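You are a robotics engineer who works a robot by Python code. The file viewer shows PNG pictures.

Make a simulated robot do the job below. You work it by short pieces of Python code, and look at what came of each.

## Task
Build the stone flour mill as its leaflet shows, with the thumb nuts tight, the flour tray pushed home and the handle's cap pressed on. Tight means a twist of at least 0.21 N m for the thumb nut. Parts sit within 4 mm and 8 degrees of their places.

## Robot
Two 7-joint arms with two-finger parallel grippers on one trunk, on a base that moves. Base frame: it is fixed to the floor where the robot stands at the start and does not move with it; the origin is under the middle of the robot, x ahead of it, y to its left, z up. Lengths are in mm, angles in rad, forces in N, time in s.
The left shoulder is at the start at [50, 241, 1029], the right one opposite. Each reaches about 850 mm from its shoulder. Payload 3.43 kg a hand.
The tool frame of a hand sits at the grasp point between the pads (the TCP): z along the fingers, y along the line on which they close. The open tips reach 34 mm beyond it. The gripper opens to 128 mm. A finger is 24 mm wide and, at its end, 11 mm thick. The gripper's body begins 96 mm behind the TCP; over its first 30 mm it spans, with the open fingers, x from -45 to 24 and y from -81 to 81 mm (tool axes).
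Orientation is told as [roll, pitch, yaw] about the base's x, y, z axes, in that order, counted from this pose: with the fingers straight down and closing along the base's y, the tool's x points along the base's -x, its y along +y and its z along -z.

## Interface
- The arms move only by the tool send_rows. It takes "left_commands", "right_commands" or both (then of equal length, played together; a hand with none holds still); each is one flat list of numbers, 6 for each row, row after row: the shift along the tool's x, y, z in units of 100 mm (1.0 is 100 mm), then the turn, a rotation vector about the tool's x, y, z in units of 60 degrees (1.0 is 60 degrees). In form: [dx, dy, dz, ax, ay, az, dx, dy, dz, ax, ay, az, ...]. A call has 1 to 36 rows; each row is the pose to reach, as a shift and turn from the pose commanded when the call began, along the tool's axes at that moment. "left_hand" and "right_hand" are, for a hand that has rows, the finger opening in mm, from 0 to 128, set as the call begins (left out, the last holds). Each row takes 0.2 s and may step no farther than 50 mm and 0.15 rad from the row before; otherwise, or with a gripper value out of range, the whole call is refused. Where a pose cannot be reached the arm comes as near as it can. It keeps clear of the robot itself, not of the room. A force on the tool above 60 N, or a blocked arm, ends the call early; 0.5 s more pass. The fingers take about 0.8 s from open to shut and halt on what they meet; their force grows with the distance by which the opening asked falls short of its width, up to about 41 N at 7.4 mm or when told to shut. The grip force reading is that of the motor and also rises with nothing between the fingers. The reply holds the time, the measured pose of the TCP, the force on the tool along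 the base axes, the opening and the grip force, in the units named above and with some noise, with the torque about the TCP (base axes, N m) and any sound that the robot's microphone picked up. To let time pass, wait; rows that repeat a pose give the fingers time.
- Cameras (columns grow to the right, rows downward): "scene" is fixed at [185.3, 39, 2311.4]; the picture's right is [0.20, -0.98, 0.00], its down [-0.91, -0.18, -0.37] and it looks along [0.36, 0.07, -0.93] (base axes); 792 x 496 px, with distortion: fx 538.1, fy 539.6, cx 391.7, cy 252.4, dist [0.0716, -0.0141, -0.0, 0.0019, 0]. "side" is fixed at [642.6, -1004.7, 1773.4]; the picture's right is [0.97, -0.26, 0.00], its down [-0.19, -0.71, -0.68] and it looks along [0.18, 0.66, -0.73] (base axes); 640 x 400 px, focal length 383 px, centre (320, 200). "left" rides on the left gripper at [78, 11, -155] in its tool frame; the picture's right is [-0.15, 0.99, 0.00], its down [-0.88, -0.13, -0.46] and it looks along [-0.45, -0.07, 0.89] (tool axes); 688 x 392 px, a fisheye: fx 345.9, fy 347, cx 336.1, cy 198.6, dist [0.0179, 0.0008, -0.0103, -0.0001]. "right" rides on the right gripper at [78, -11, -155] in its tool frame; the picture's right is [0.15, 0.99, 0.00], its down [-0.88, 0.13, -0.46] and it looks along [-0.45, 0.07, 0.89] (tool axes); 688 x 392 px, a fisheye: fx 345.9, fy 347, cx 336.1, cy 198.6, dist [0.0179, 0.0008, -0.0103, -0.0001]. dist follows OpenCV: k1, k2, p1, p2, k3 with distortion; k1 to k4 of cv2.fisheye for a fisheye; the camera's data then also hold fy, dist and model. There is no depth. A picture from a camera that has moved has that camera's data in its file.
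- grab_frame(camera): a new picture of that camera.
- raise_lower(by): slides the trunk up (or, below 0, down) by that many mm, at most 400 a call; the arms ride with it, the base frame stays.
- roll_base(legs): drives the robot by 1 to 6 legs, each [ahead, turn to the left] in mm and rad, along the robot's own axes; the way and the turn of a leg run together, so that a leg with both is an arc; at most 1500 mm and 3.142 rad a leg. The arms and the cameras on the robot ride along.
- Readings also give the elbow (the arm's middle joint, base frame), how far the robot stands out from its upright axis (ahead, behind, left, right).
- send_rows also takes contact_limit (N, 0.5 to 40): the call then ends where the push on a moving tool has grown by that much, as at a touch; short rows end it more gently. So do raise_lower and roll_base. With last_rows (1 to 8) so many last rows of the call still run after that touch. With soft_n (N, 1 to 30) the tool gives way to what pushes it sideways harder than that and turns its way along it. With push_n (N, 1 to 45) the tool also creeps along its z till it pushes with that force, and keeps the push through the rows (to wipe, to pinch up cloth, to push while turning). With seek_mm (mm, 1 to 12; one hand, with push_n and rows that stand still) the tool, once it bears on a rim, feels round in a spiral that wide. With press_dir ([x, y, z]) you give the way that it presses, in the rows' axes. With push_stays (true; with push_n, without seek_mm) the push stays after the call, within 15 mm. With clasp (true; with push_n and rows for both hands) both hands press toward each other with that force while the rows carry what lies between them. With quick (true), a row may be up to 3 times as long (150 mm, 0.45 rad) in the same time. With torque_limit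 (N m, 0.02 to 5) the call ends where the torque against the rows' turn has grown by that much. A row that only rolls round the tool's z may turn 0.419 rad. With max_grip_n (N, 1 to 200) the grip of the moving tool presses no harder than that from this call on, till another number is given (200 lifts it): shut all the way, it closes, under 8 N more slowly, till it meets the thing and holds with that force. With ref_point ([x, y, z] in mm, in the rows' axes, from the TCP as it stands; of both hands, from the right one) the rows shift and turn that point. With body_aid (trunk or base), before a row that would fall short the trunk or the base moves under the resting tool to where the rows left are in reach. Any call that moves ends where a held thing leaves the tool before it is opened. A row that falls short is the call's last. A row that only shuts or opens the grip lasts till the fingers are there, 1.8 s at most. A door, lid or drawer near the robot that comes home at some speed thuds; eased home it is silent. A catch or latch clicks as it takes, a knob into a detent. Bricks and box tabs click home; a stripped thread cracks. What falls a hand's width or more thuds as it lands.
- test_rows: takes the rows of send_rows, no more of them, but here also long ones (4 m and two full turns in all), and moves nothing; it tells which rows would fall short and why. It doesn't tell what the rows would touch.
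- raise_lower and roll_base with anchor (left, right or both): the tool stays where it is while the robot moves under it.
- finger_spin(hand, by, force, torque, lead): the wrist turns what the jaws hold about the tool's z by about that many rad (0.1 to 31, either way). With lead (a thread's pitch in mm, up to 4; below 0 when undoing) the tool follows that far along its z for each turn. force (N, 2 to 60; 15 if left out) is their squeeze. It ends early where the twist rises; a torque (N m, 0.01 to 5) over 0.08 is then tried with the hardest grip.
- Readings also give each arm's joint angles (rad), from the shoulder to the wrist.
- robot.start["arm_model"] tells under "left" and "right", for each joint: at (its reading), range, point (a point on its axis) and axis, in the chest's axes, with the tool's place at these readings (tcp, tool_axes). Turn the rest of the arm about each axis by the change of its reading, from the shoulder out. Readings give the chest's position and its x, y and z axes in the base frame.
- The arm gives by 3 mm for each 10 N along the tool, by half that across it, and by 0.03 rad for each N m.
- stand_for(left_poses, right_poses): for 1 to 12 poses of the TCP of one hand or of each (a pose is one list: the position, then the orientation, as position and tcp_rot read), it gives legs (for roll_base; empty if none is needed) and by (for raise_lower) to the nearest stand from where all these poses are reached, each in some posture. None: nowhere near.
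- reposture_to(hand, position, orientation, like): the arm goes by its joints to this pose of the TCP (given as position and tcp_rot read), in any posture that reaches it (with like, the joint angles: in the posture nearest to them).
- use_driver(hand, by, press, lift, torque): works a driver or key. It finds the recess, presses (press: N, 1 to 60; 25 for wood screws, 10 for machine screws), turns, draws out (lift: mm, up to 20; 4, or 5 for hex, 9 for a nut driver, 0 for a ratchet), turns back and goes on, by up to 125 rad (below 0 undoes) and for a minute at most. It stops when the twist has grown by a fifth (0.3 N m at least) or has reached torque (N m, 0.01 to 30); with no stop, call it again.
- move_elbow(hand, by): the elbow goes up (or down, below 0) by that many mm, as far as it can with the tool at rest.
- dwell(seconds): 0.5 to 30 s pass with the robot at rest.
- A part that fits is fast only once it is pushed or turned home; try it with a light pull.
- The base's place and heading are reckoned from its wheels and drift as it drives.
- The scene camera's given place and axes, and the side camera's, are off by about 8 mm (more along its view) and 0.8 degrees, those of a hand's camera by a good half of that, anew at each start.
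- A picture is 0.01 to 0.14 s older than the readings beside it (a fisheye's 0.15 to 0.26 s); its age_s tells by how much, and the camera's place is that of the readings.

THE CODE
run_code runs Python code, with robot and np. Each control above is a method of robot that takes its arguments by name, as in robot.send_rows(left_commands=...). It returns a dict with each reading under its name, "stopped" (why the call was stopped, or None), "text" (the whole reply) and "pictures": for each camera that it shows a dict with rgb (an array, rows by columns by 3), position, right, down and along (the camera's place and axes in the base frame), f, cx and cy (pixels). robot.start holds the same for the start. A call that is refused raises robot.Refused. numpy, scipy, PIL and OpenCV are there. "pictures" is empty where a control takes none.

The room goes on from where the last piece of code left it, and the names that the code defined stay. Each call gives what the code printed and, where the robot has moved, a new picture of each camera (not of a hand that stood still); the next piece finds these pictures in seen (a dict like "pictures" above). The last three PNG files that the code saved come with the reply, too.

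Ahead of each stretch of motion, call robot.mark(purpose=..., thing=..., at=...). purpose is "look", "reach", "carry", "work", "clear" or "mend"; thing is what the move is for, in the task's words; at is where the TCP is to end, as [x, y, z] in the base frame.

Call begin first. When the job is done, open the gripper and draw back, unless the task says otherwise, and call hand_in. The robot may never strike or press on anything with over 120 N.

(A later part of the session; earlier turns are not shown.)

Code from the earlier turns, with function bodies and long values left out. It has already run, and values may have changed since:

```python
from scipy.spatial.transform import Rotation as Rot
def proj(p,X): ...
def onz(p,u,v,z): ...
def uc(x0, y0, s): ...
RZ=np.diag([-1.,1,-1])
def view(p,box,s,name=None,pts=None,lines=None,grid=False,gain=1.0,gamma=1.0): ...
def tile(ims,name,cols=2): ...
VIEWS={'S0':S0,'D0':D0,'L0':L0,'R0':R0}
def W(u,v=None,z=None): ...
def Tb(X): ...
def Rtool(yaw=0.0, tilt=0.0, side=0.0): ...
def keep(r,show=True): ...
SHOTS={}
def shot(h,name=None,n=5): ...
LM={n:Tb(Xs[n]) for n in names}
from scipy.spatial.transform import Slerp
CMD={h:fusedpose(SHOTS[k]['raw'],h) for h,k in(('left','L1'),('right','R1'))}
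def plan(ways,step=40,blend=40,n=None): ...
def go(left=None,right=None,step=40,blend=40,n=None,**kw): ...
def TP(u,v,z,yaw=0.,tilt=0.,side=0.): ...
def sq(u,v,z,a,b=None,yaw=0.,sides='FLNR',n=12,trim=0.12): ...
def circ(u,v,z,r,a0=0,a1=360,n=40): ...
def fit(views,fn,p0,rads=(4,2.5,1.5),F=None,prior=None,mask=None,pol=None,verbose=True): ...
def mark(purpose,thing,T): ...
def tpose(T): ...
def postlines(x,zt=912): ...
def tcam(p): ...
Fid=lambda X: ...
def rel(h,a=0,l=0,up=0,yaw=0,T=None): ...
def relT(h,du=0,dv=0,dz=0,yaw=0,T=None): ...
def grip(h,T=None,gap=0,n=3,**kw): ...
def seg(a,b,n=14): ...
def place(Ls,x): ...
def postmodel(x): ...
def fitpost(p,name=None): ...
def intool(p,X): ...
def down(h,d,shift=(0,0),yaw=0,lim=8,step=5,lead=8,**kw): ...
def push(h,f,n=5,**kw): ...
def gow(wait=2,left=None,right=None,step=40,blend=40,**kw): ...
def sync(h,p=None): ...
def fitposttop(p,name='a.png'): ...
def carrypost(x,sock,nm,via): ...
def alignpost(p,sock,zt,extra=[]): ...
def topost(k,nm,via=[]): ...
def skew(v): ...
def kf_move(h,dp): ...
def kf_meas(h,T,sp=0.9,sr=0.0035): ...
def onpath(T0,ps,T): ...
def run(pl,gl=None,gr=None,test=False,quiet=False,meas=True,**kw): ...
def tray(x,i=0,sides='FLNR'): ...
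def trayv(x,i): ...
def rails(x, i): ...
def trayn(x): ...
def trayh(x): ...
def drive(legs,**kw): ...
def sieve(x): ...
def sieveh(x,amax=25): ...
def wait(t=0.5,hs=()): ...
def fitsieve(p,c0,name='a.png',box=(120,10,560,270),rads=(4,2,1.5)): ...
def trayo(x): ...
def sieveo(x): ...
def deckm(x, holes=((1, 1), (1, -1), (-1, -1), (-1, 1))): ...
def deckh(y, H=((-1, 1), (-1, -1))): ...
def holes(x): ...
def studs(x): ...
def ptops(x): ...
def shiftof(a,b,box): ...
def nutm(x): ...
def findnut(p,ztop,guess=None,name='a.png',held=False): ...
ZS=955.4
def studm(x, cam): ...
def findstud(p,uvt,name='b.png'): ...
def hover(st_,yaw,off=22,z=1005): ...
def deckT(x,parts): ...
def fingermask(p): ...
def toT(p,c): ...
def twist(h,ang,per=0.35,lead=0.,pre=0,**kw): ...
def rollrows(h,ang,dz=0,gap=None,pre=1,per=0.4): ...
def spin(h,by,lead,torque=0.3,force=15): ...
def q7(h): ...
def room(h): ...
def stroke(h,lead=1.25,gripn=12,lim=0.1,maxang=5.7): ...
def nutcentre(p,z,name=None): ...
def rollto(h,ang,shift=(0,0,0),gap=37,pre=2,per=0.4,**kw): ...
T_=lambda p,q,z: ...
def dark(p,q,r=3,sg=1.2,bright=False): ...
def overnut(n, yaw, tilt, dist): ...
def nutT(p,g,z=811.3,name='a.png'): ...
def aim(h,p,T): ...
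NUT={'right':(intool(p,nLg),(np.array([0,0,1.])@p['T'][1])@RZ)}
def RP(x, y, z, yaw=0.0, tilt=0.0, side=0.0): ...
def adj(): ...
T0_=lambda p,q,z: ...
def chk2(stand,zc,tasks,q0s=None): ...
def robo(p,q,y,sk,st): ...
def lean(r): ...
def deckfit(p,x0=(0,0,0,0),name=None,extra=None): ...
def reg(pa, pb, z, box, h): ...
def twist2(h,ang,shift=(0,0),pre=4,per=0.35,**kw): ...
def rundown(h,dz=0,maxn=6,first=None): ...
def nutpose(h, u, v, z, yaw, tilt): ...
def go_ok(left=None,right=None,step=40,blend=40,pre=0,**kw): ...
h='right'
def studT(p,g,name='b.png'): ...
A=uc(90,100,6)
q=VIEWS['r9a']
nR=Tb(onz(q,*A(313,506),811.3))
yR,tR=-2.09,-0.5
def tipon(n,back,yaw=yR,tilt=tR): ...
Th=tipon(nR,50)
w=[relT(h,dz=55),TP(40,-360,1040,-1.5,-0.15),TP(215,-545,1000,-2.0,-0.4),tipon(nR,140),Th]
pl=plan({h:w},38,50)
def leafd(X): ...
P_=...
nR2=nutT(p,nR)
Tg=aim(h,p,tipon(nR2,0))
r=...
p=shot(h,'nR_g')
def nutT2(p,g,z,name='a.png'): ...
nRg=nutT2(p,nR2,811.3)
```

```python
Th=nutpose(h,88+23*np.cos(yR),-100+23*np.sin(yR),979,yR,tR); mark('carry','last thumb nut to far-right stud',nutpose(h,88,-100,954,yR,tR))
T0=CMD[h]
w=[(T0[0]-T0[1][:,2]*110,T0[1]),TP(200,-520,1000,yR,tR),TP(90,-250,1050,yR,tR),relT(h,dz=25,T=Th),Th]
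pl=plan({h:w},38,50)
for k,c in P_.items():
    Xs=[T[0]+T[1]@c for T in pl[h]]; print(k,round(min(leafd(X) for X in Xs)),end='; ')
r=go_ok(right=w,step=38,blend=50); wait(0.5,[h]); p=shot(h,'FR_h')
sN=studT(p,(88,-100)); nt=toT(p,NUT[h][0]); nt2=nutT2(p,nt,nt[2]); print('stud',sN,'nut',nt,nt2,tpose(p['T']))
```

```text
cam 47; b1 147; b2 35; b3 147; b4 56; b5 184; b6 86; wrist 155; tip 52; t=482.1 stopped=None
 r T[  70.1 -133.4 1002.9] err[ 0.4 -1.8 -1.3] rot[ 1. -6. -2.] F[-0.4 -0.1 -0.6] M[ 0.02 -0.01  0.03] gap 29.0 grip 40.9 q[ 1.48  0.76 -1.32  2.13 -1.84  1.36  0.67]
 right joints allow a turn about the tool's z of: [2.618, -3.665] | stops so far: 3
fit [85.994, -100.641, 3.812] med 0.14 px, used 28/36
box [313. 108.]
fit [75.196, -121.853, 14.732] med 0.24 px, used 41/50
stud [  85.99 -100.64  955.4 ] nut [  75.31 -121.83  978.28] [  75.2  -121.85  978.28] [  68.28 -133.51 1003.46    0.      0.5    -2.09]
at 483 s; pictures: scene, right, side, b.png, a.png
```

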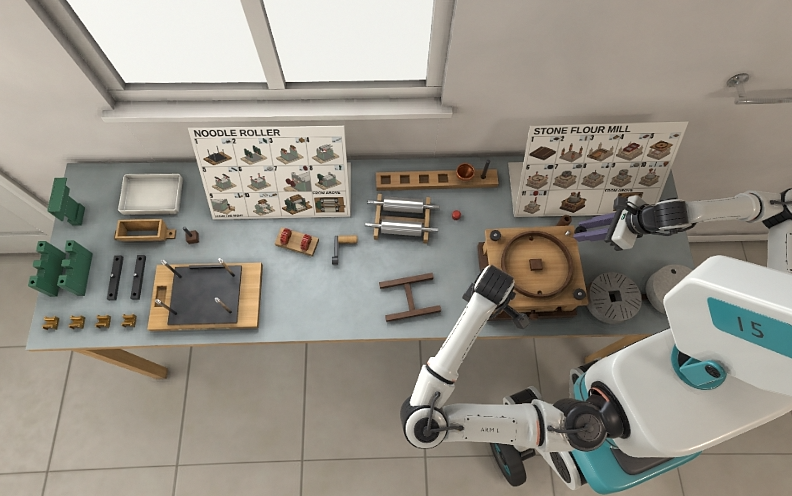

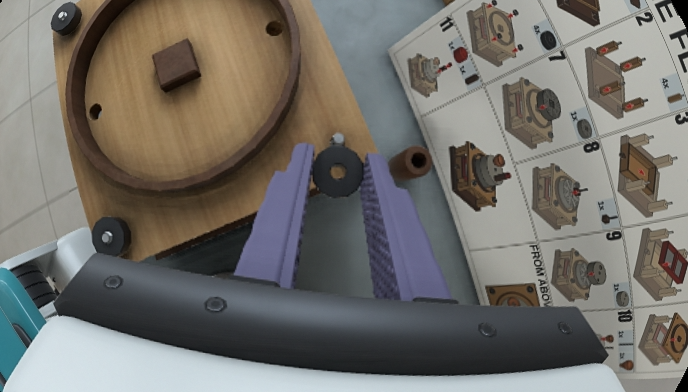

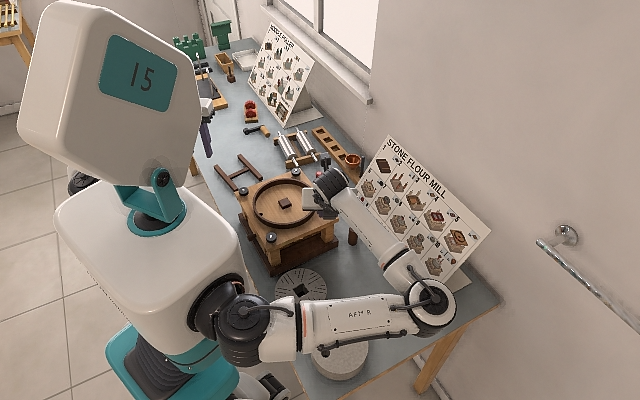

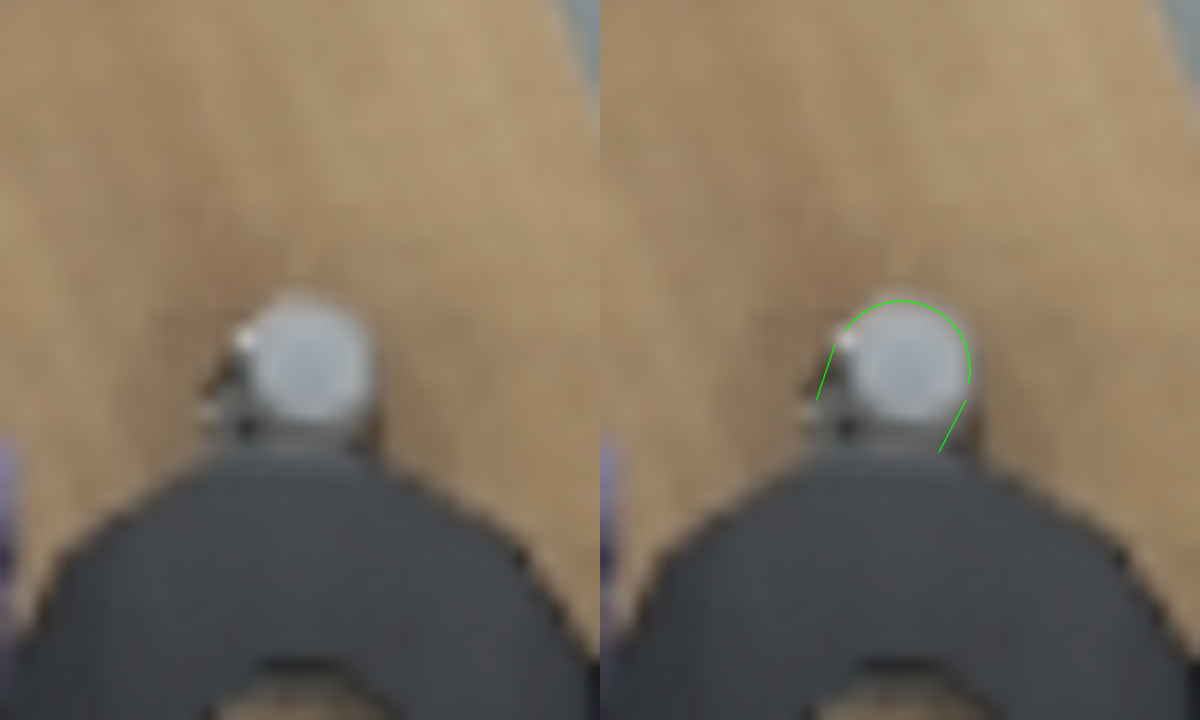

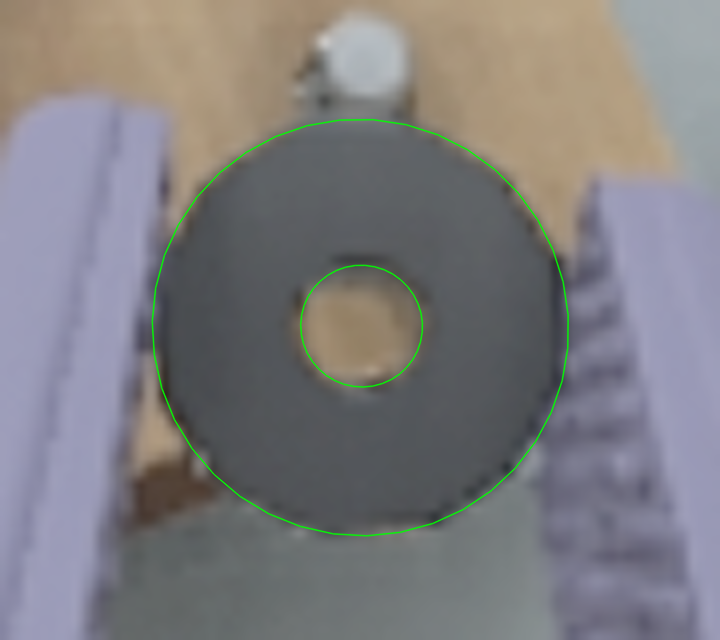

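```python
sN=Tb(onz(p,*uc(313,108,12)(311,362),ZS)); dl=sN-nt2; print(sN,dl)
r=go(right=[relT(h,dl[0],dl[1],-3)],step=12)
r=run(plan({h:[relT(h,dz=-24)]},step=5),contact_limit=4)
p=shot(h,'FR_t',n=4); print(tpose(p['T']),'nut',toT(p,NUT[h][0])); view(p,(270,110,400,230),6,'a.png',gamma=0.7)
view(SHOTS['FR_h'],(380,0,688,330),4,'b.png',gamma=0.8)
```

```text
[  86.41 -100.69  955.4 ] [ 11.22  21.17 -22.88]
t=483.7 stopped=None
 r T[  81.2 -111.2 1000.8] err[ 0.3 -0.1  0.1] rot[ 1. -4. -1.] F[0.7 0.1 0.6] M[-0.03  0.01  0.  ] gap 29.0 grip 40.7 q[ 1.48  0.68 -1.33  2.05 -1.86  1.36  0.65]
 right joints allow a turn about the tool's z of: [2.443, -3.665] | stops so far: 3
t=485.2 stopped=stopped in row 5 (right hand): the force on the tool changed by as much as was asked; the commanded pose now lies on the row's line, as far along as the tool got
 r T[  80.9 -110.8  992.6] err[-0.   0.3  0. ] rot[ 3. -6. -0.] F[-0.6 -0.5  0.8] M[ 0.01 -0.   -0.01] gap 29.0 grip 41.1 q[ 1.46  0.69 -1.35  2.05 -1.89  1.34  0.65]
 right joints allow a turn about the tool's z of: [2.443, -3.665] | stops so far: 3 | stopped in row 5 (right hand): the force on the tool changed by as much as was asked; the commanded pose now lies on the row's line, as far along as the tool got
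[  80.45 -110.71  992.24    0.01    0.51   -2.09] nut [ 87.57 -98.97 967.11]
at 485 s; pictures: scene, right, side, a.png, b.png
```

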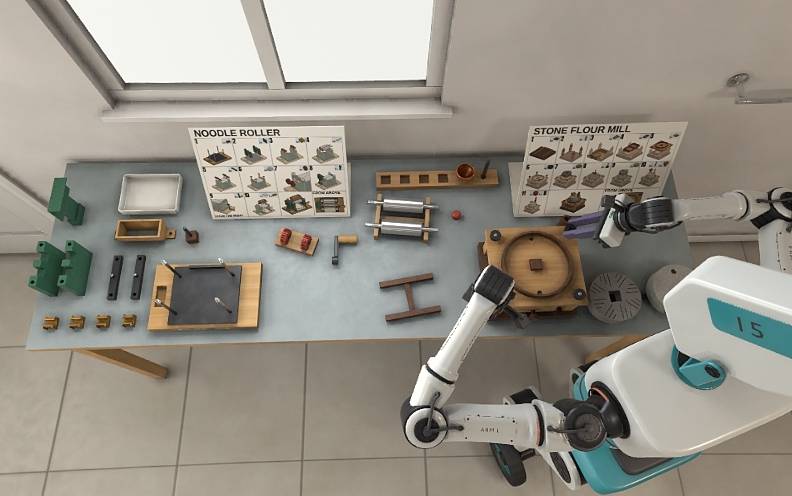

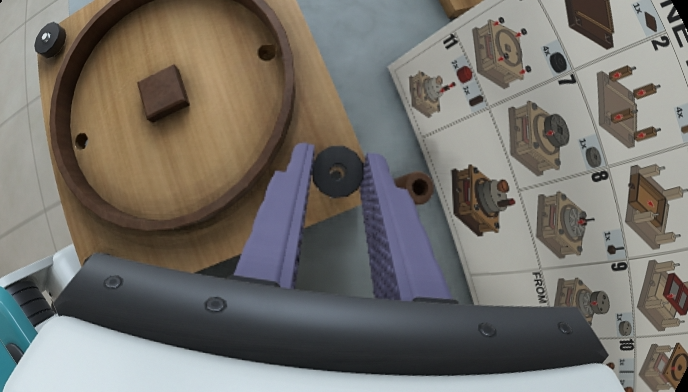

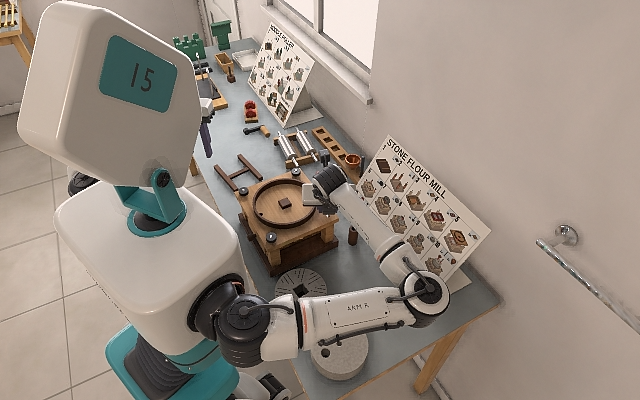

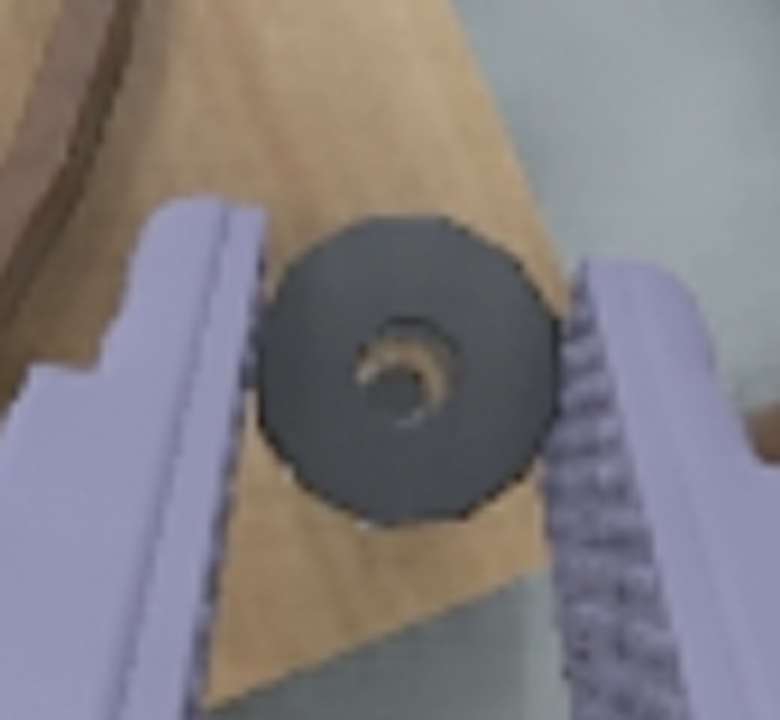

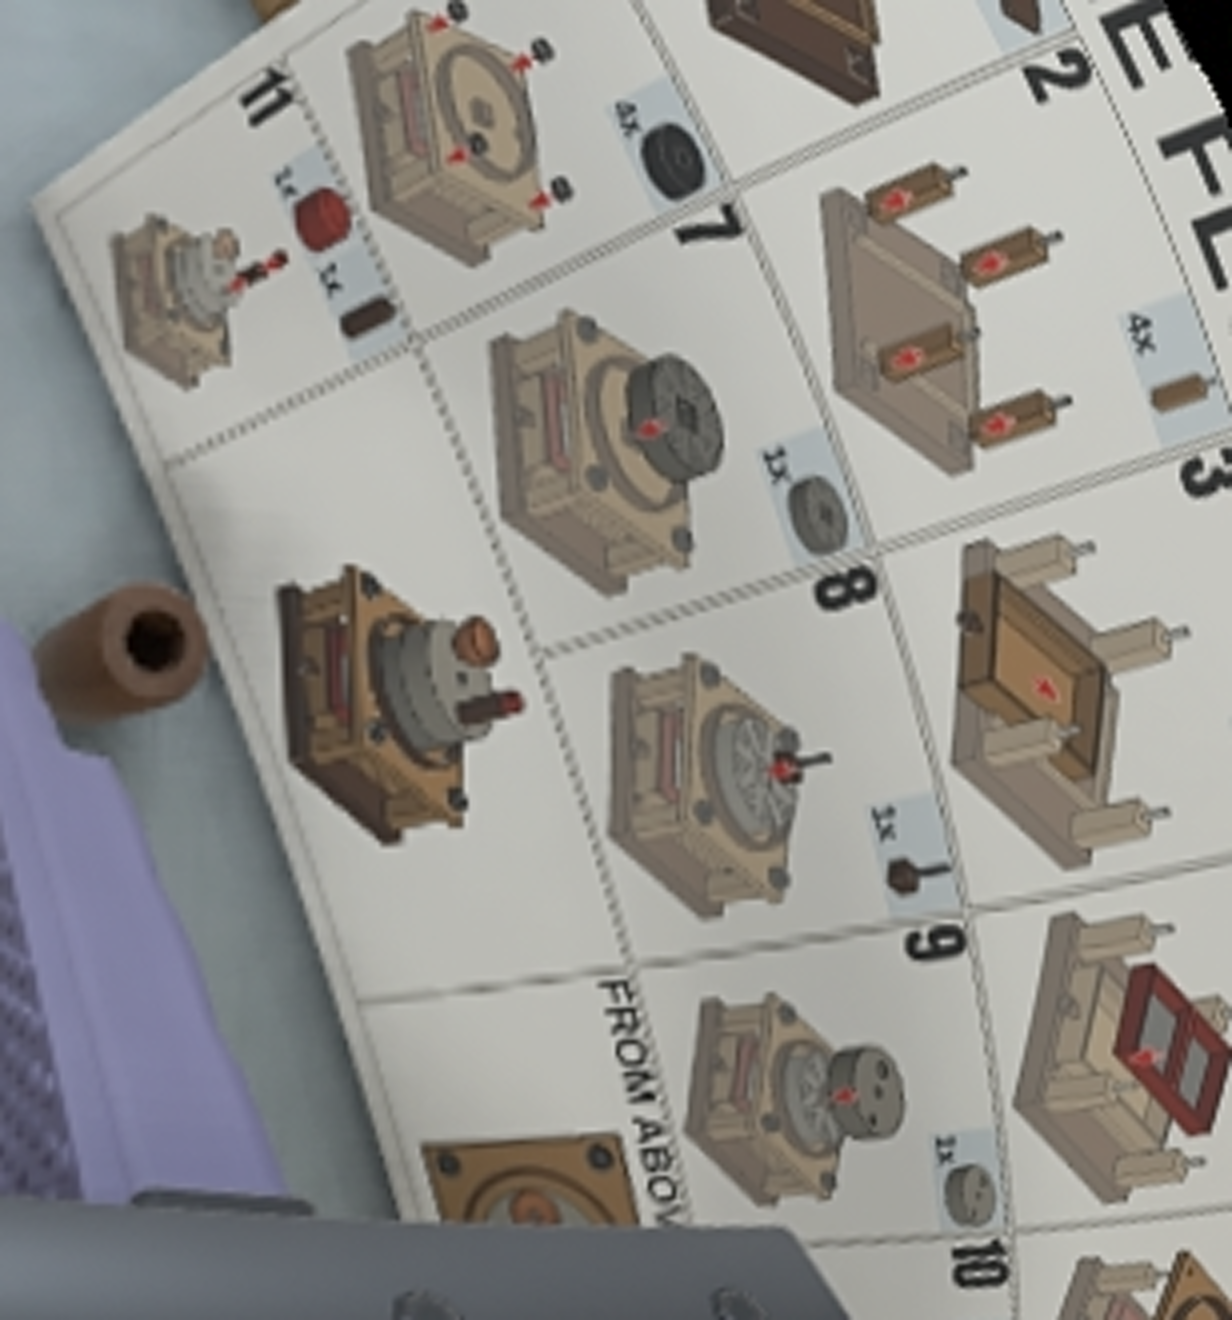

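```python
a=relT(h,-1.05,-1.15,0.5); b=relT(h,dz=-17,T=a)
r=run({h:[a,a]+[relT(h,dz=-k,T=a) for k in(3,7,11,15,18)]},contact_limit=4)
p=shot(h,'FR_t',n=4); print(tpose(p['T']),'nut',toT(p,NUT[h][0])); view(p,(270,110,400,230),6,'a.png',gamma=0.7)
```

```text
t=487.2 stopped=stopped in row 7 (right hand): the force on the tool changed by as much as was asked; the commanded pose now lies on the row's line, as far along as the tool got
 r T[  81.5 -111.   980.2] err[1.7 1.3 0. ] rot[-1. -0. -0.] F[ 1.3 -0.7 -0.6] M[ 0.01 -0.   -0.01] gap 29.0 grip 41.7 q[ 1.44  0.69 -1.36  2.06 -1.91  1.33  0.65]
 right joints allow a turn about the tool's z of: [2.793, -3.665] | stops so far: 3 | stopped in row 7 (right hand): the force on the tool changed by as much as was asked; the commanded pose now lies on the row's line, as far along as the tool got
[  80.18 -111.52  980.5     0.      0.5    -2.09] nut [ 87.14 -99.88 955.28]
at 487 s; pictures: scene, right, side, a.png
```

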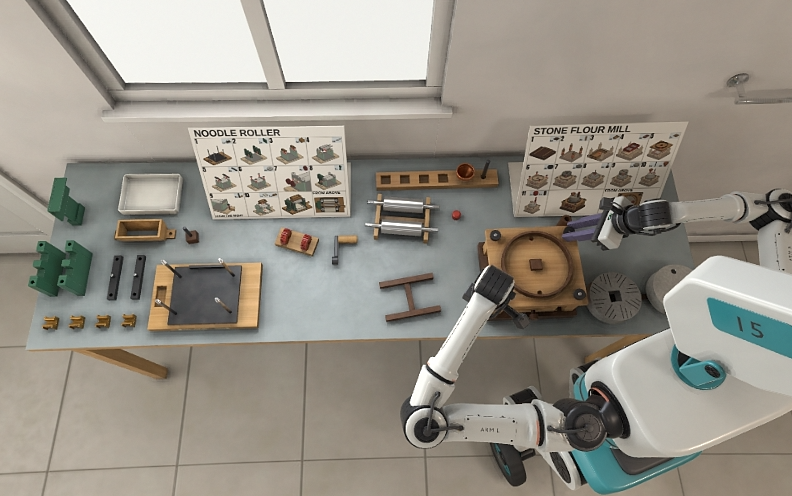

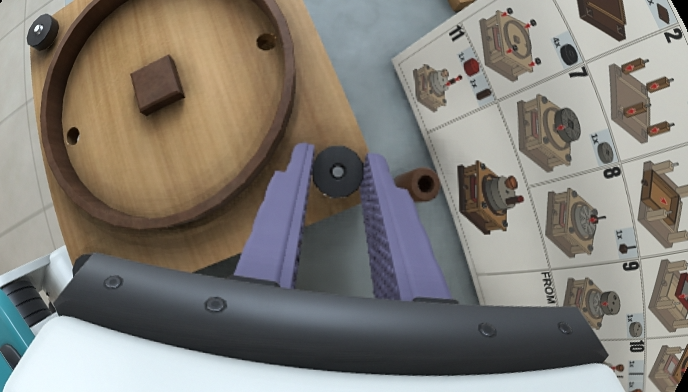

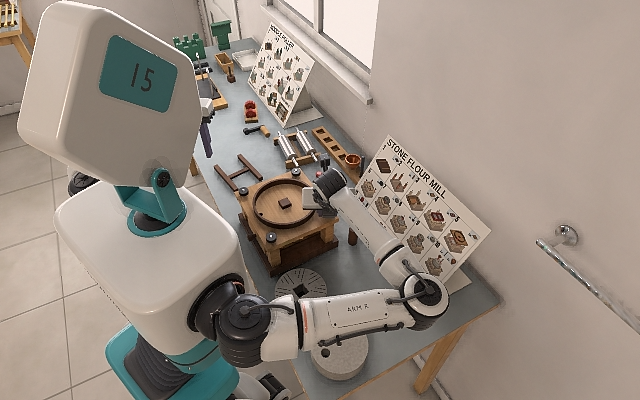

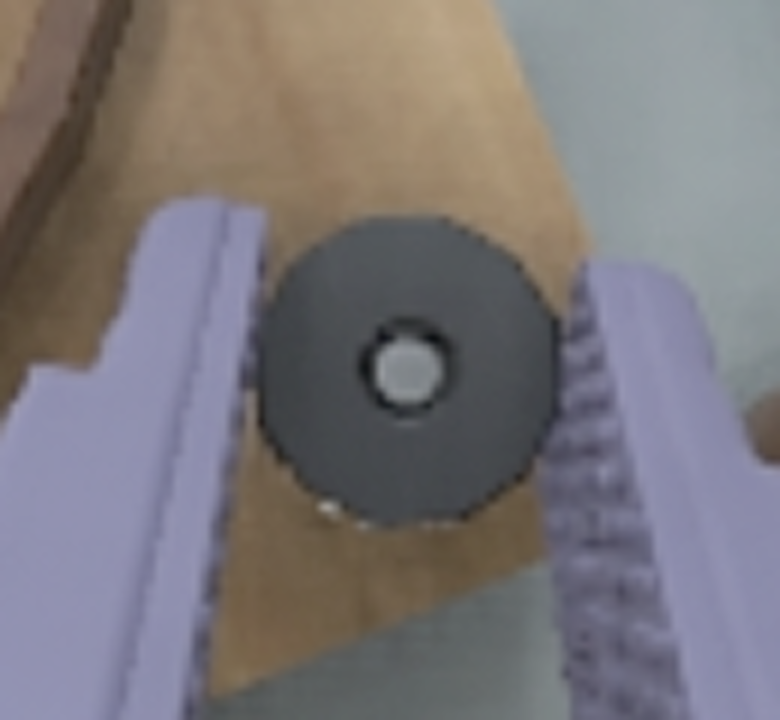

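```python
mark('work','thumb nut on far-right stud',TP(87,-100,976))
nt=toT(p,NUT[h][0]); Tu=aim(h,p,TP(nt[0],nt[1],980.6,-2.09+0.35))
T0=CMD[h]; c=np.array([0,0,30.]); c0=T0[0]+T0[1]@c; c1=Tu[0]+Tu[1]@c; sl=Slerp([0,1],Rot.from_matrix([T0[1],Tu[1]])); rows=[T0]
for f in(0.12,0.33,0.55,0.77,0.93,1.0):
    R=sl(f).as_matrix(); rows.append((c0+(c1-c0)*f-R@c+[0,0,1.5*np.sin(np.pi*f)],R))
r=run({h:rows},gr=39)
wait(0.5,[h]); p=shot(h,n=4); zt=intool(p,[87,-100,954.8])[2]; y=nutcentre(p,zt,'a.png'); print(zt,y,tpose(p['T']))
```

```text
t=489.5 stopped=None
 r T[ 86.6 -98.9 979.1] err[-0.2  1.6 -1.2] rot[-4.  0.  0.] F[ 0.5 -1.1  0.2] M[ 0.01 -0.04  0.  ] gap 38.7 grip 0.1 q[ 1.58  0.33 -1.44  1.51 -1.57  1.71  0.12]
 right joints allow a turn about the tool's z of: [2.793, -2.967] | stops so far: 3
-24.341037244893094 [ 1.1   0.16 14.8 ] [  86.28 -100.2   979.14    0.     -0.     -1.74]
at 490 s; pictures: scene, right, side, a.png
```

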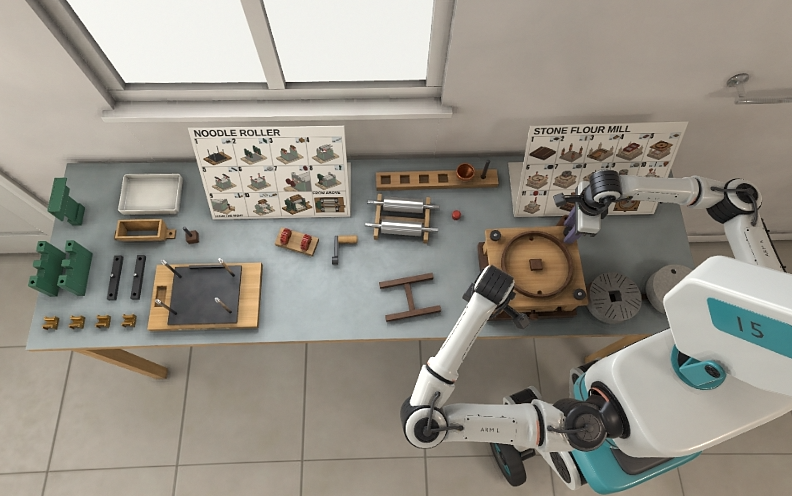

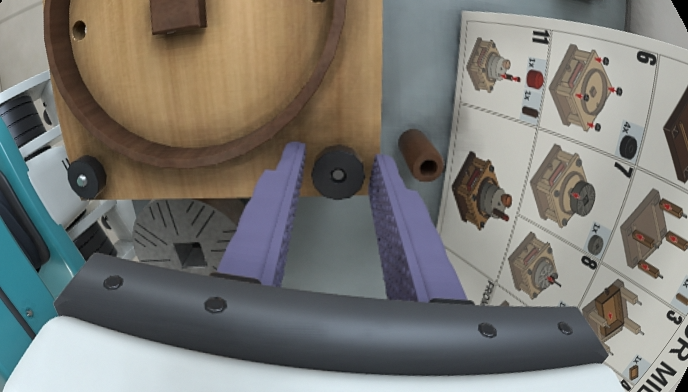

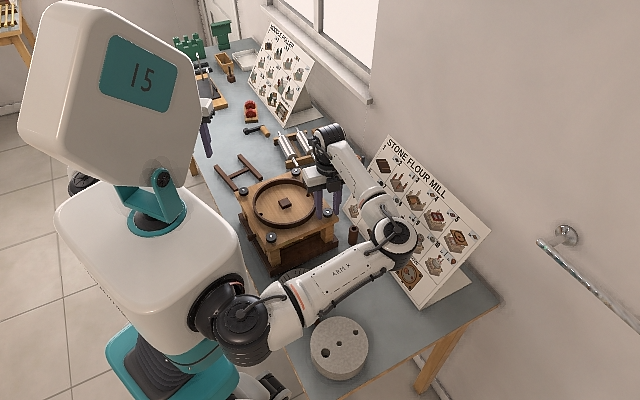

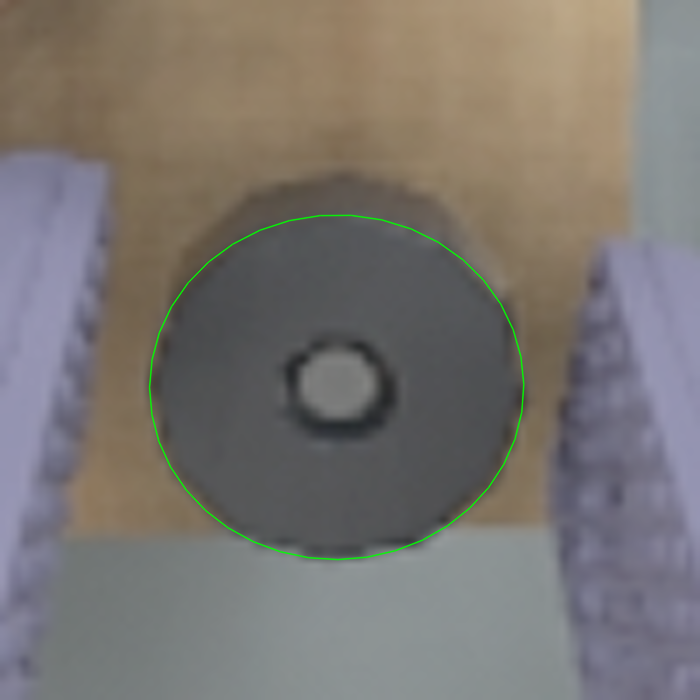

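```python
r=grip(h,rel(h,0.9,0.15,0.8),gap=0,n=1,max_grip_n=12)
r=twist2(h,min(room(h)[0],5.6),pre=1,per=0.38,push_n=4,torque_limit=0.14)
def rundown(h,dz=0,maxn=6,lim=0.14):
    for i in range(maxn):
        cw,back=room(h); need=min(5.7-cw,back)
        if need>0.3: rollrows(h,-need,dz=dz if i==0 else 0,gap=37,pre=2)
        keep(robot.send_rows(**{h+'_commands':[0.]*6,h+'_hand':0},max_grip_n=12),False)
        r=twist(h,min(room(h)[0],5.7),per=0.38,lead=1.25,torque_limit=lim)
        if r['stopped']: break
    return r
if not r['stopped']: r=rundown(h,dz=2.6,maxn=5)
p=shot(h,n=3); print(tpose(p['T']),tpose(CMD[h]),q7(h)); zt=intool(p,[87,-100,949.6])[2]; y=nutcentre(p,zt,'a.png'); print(zt,y)
```

```text
t=491.0 stopped=None
 r T[  86.3 -100.3  979.4] err[-0.5  0.8 -0.7] rot[-2. -0.  0.] F[0.5 0.2 0.3] M[-0.01 -0.03 -0.01] gap 29.8 grip 0.6 q[ 1.58  0.33 -1.44  1.51 -1.57  1.71  0.12]
 right joints allow a turn about the tool's z of: [2.793, -2.967] | stops so far: 3
t=493.3 stopped=None
 r T[  86.9 -100.9  980.5] err[0.2 0.1 1.6] rot[ 3. -3.  5.] F[ 0.5 -0.8  2.9] M[-0.03  0.05  0.01] gap 29.2 grip 9.7 q[ 1.57  0.34 -1.43  1.52 -1.58  1.71  2.85]
 right joints allow a turn about the tool's z of: [0.175, -5.76] | stops so far: 3
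 turned 2.728 sank -1.1000000000000227
t=497.3 stopped=None
 r T[  87.3 -101.   980.1] err[ 0.5 -0.  -1.4] rot[4. 6. 1.] F[-0.4  0.2  0.8] M[-0.01  0.01  0.01] gap 37.3 grip 0.0 q[ 1.57  0.34 -1.43  1.51 -1.57  1.71 -2.85]
 right joints allow a turn about the tool's z of: [5.76, 0.0] | stops so far: 3
t=502.0 stopped=None
 r T[  87.7 -100.9  978.2] err[ 0.9  0.  -1.3] rot[ 1. -2.  1.] F[-0.4 -1.  -0.1] M[0.02 0.01 0.02] gap 29.1 grip 9.7 q[ 1.57  0.33 -1.42  1.52 -1.58  1.72  2.85]
 right joints allow a turn about the tool's z of: [0.175, -5.76] | stops so far: 3
 turned 5.695 sank 2.099999999999909
t=506.4 stopped=None
 r T[  87.  -100.1  979.2] err[ 0.2  0.9 -0.3] rot[ 3.  0. -1.] F[ 0.1  0.3 -0.2] M[ 0.02 -0.01 -0.01] gap 37.1 grip 0.1 q[ 1.57  0.34 -1.43  1.52 -1.58  1.71 -2.85]
 right joints allow a turn about the tool's z of: [5.76, 0.0] | stops so far: 3
t=511.0 stopped=None
 r T[  87.5 -100.7  977. ] err[ 0.7  0.2 -1.3] rot[ 4. -1.  2.] F[ 0.4 -0.2 -0.2] M[-0.01  0.01  0.03] gap 28.5 grip 11.3 q[ 1.55  0.34 -1.42  1.52 -1.59  1.71  2.85]
 right joints allow a turn about the tool's z of: [0.175, -5.76] | stops so far: 3
 turned 5.7 sank 2.2000000000000455
t=515.6 stopped=None
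 r T[ 86.6 -99.9 976.7] err[-0.2  1.  -1.6] rot[-1. -1.  2.] F[ 0.  -0.9  0.4] M[0.01 0.03 0.  ] gap 36.5 grip 0.0 q[ 1.57  0.33 -1.44  1.52 -1.58  1.71 -2.85]
 right joints allow a turn about the tool's z of: [5.76, 0.0] | stops so far: 3
t=520.2 stopped=None
 r T[ 86.7 -99.9 976.4] err[-0.1  0.9 -0.3] rot[-2. -0. -1.] F[ 0.7 -0.  -0.4] M[-0.   -0.01  0.05] gap 28.7 grip 11.3 q[ 1.56  0.33 -1.42  1.52 -1.59  1.72  2.85]
 right joints allow a turn about the tool's z of: [0.175, -5.76] | stops so far: 3
 turned 5.7 sank 0.20000000000004547
t=524.7 stopped=None
 r T[ 86.5 -99.4 976.4] err[-0.3  1.4 -0.3] rot[-0.  0.  2.] F[ 0.3 -0.5  0.2] M[-0.03 -0.01  0.03] gap 36.4 grip 0.0 q[ 1.57  0.34 -1.43  1.52 -1.58  1.71 -2.85]
 right joints allow a turn about the tool's z of: [5.76, 0.0] | stops so far: 3
t=529.3 stopped=stopped in row 15 (right hand): the torque grew by the amount asked; the commanded pose is now the measured one
 r T[  87.1 -101.   976.1] err[ 0.3 -0.4  0.5] rot[-1.  4.  0.] F[0.5 1.  0. ] M[ 0.01  0.12 -0.06] gap 28.5 grip 10.2 q[ 1.55  0.34 -1.42  1.52 -1.6   1.72  2.58]
 right joints allow a turn about the tool's z of: [0.349, -5.585] | stops so far: 3 | stopped in row 15 (right hand): the torque grew by the amount asked; the commanded pose is now the measured one
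 turned 5.4391226197860165 sank 0.2999999999999545
[  87.18 -100.76  976.56    0.     -0.      2.08] [  86.77 -100.68  975.56    0.     -0.      2.08] 2.585
-26.96324678295407 [ 1.68  0.6  14.69]
at 529 s; pictures: scene, right, side, a.png
```

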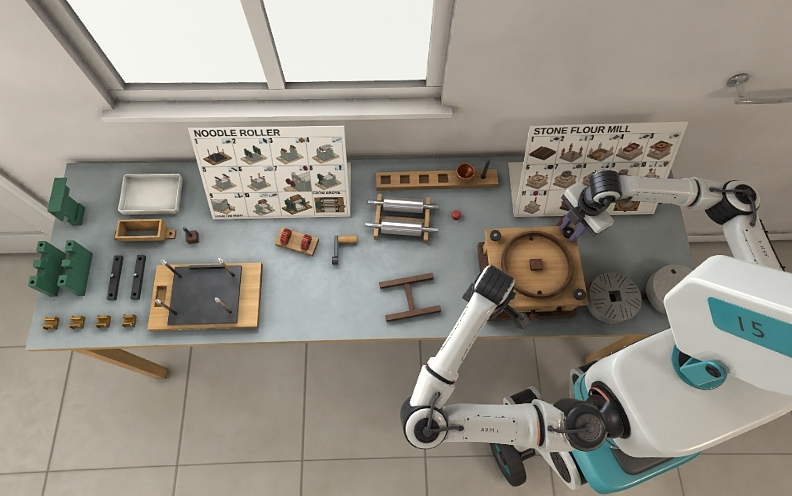

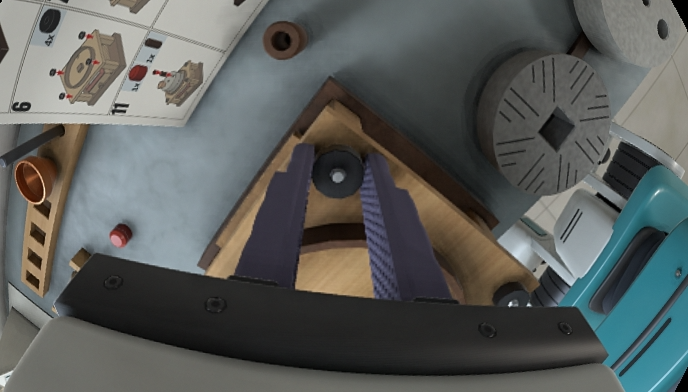

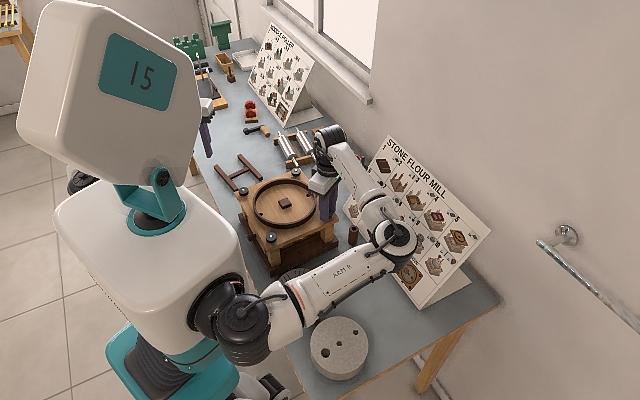

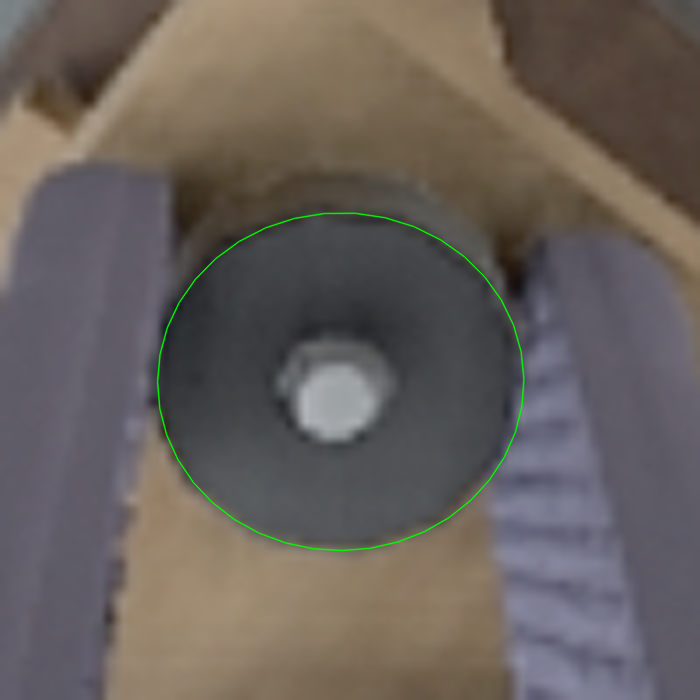

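```python
r=rollto(h,-2.6,(0.9,0.2,0),max_grip_n=200)
r=spin(h,3.0,1.25,torque=0.3,force=35); print(r['text'][-130:])
p=shot(h,'FR_done',n=5); view(p,(270,110,400,230),6,'a.png',gamma=0.7); print(tpose(p['T']),tpose(CMD[h]),q7(h))
```

```text
t=532.1 stopped=None
 r T[ 86.1 -99.6 974.8] err[-0.   0.4 -0.8] rot[ 0. -3.  8.] F[-0.9  0.3 -0.4] M[-0.01 -0.03 -0.03] gap 36.9 grip 0.0 q[ 1.56  0.33 -1.43  1.52 -1.59  1.71 -0.02]
 right joints allow a turn about the tool's z of: [2.967, -2.967] | stops so far: 3
t=543.1 stopped=the twist at the wrist rose to the torque asked for
 r T[ 86.7 -99.6 974.8] err[0. 0. 0.] rot[0. 0. 0.] F[0.2 0.1 0.3] M[-0.02 -0.01 -0.01] gap 44.1 grip 0.1 q[ 1.56  0.33 -1.43  1.52 -1.59  1.71  0.13]
 stops so far: 3 | fingers rolled: 0.017 | strokes: 2 | stopped: the twist at the wrist rose to the torque asked for
0], [0.0, 0.0, 1.0]]
stops so far: 3
fingers rolled: 0.017
strokes: 2
stopped: the twist at the wrist rose to the torque asked for
[ 85.76 -99.27 974.61   0.    -0.    -1.74] [ 86.67 -99.57 974.8    0.    -0.    -1.74] 0.127
at 543 s; pictures: scene, right, side, a.png
```

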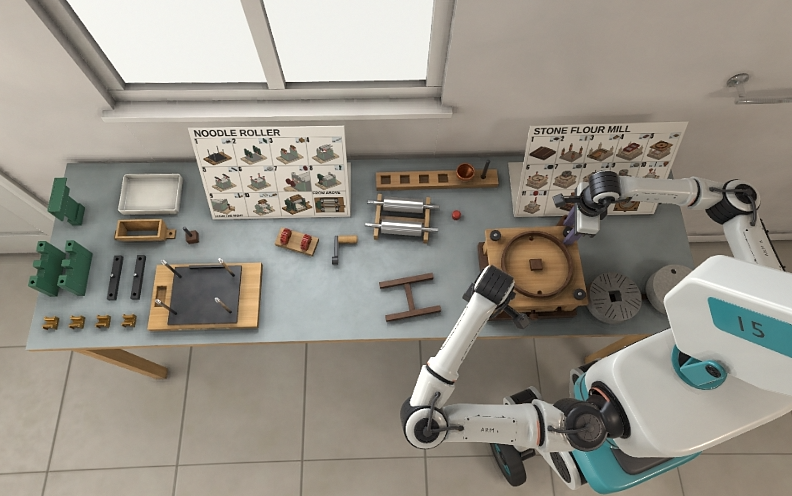

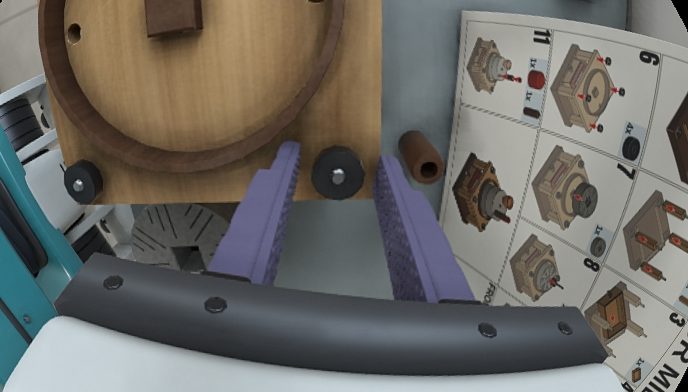

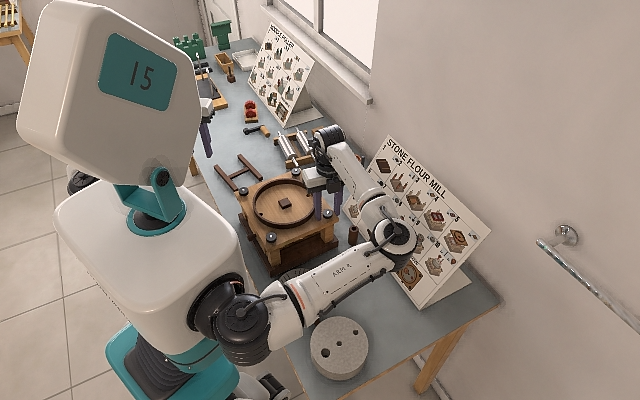

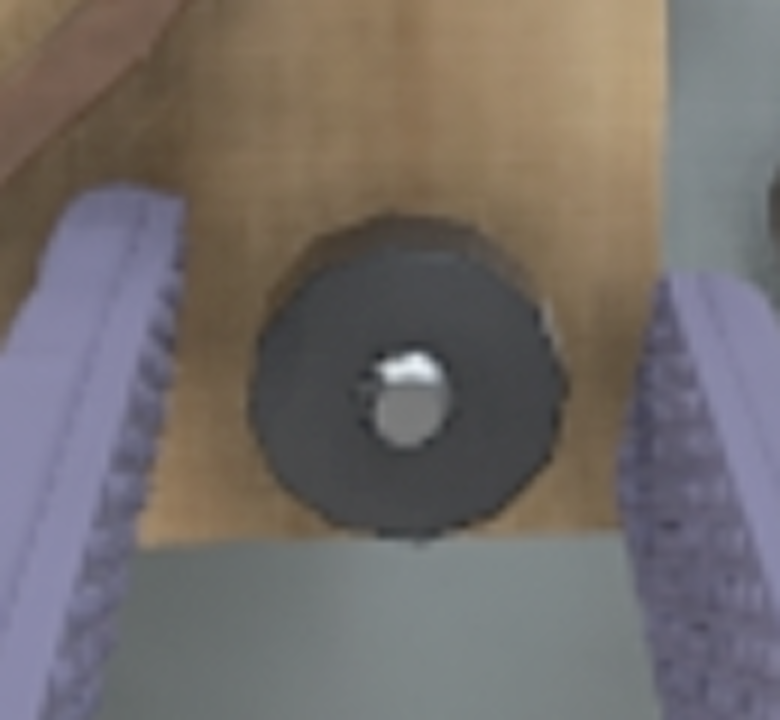

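```python
q=VIEWS['r9a']; q8=VIEWS['r8a']
xb=fit([q],lambda x:circ(x[0],x[1],853,x[2],n=80),[-70.7,-231.7,70],prior=[4,4,2],mask=fingermask(q))
xh=fit([q],lambda x:sq(x[0],x[1],853,x[3],yaw=x[2]),[-70.7,-231.7,0,31],prior=[4,4,0.3,2],rads=(5,3,1.5))
view(q,(400,0,540,130),7,'a.png',gamma=0.7,lines=[W(l) for l in circ(xb[0],xb[1],853,xb[2],n=80)+sq(xh[0],xh[1],853,xh[3],yaw=xh[2])])
ims=[]
for nm in('NR_h','NR_done','FR_h','FR_t'):
    q=SHOTS[nm]; x=fit([q],lambda x:sq(x[0],x[1],947,x[3],yaw=x[2]),[0,0,0,29],prior=[4,4,0.1,2],rads=(3,2,1.2)); uv=proj(q,W(0,0,947))[0]
    ims.append(view(q,(uv[0]-40,uv[1]-40,uv[0]+40,uv[1]+40),7,gamma=0.6,lines=[W(l) for l in sq(x[0],x[1],947,x[3],yaw=x[2])]))
tile(ims,'b.png')
d=SHOTS['d3']; view(d,(260,255,380,390),8,'c.png',gamma=0.7)
```

```text
fit [-70.595, -231.201, 70.269] med 0.12 px, used 65/80
fit [-70.29, -231.158, 0.054, 31.342] med 0.16 px, used 45/48
fit [0.884, 1.896, 0.008, 27.446] med 0.23 px, used 47/48
fit [1.136, -1.159, 0.005, 27.636] med 0.25 px, used 48/48
fit [-0.026, 1.943, 0.0, 31.513] med 0.10 px, used 35/48
fit [-0.462, -0.182, 0.004, 29.646] med 0.11 px, used 47/48
at 543 s; pictures: a.png, b.png, c.png
```

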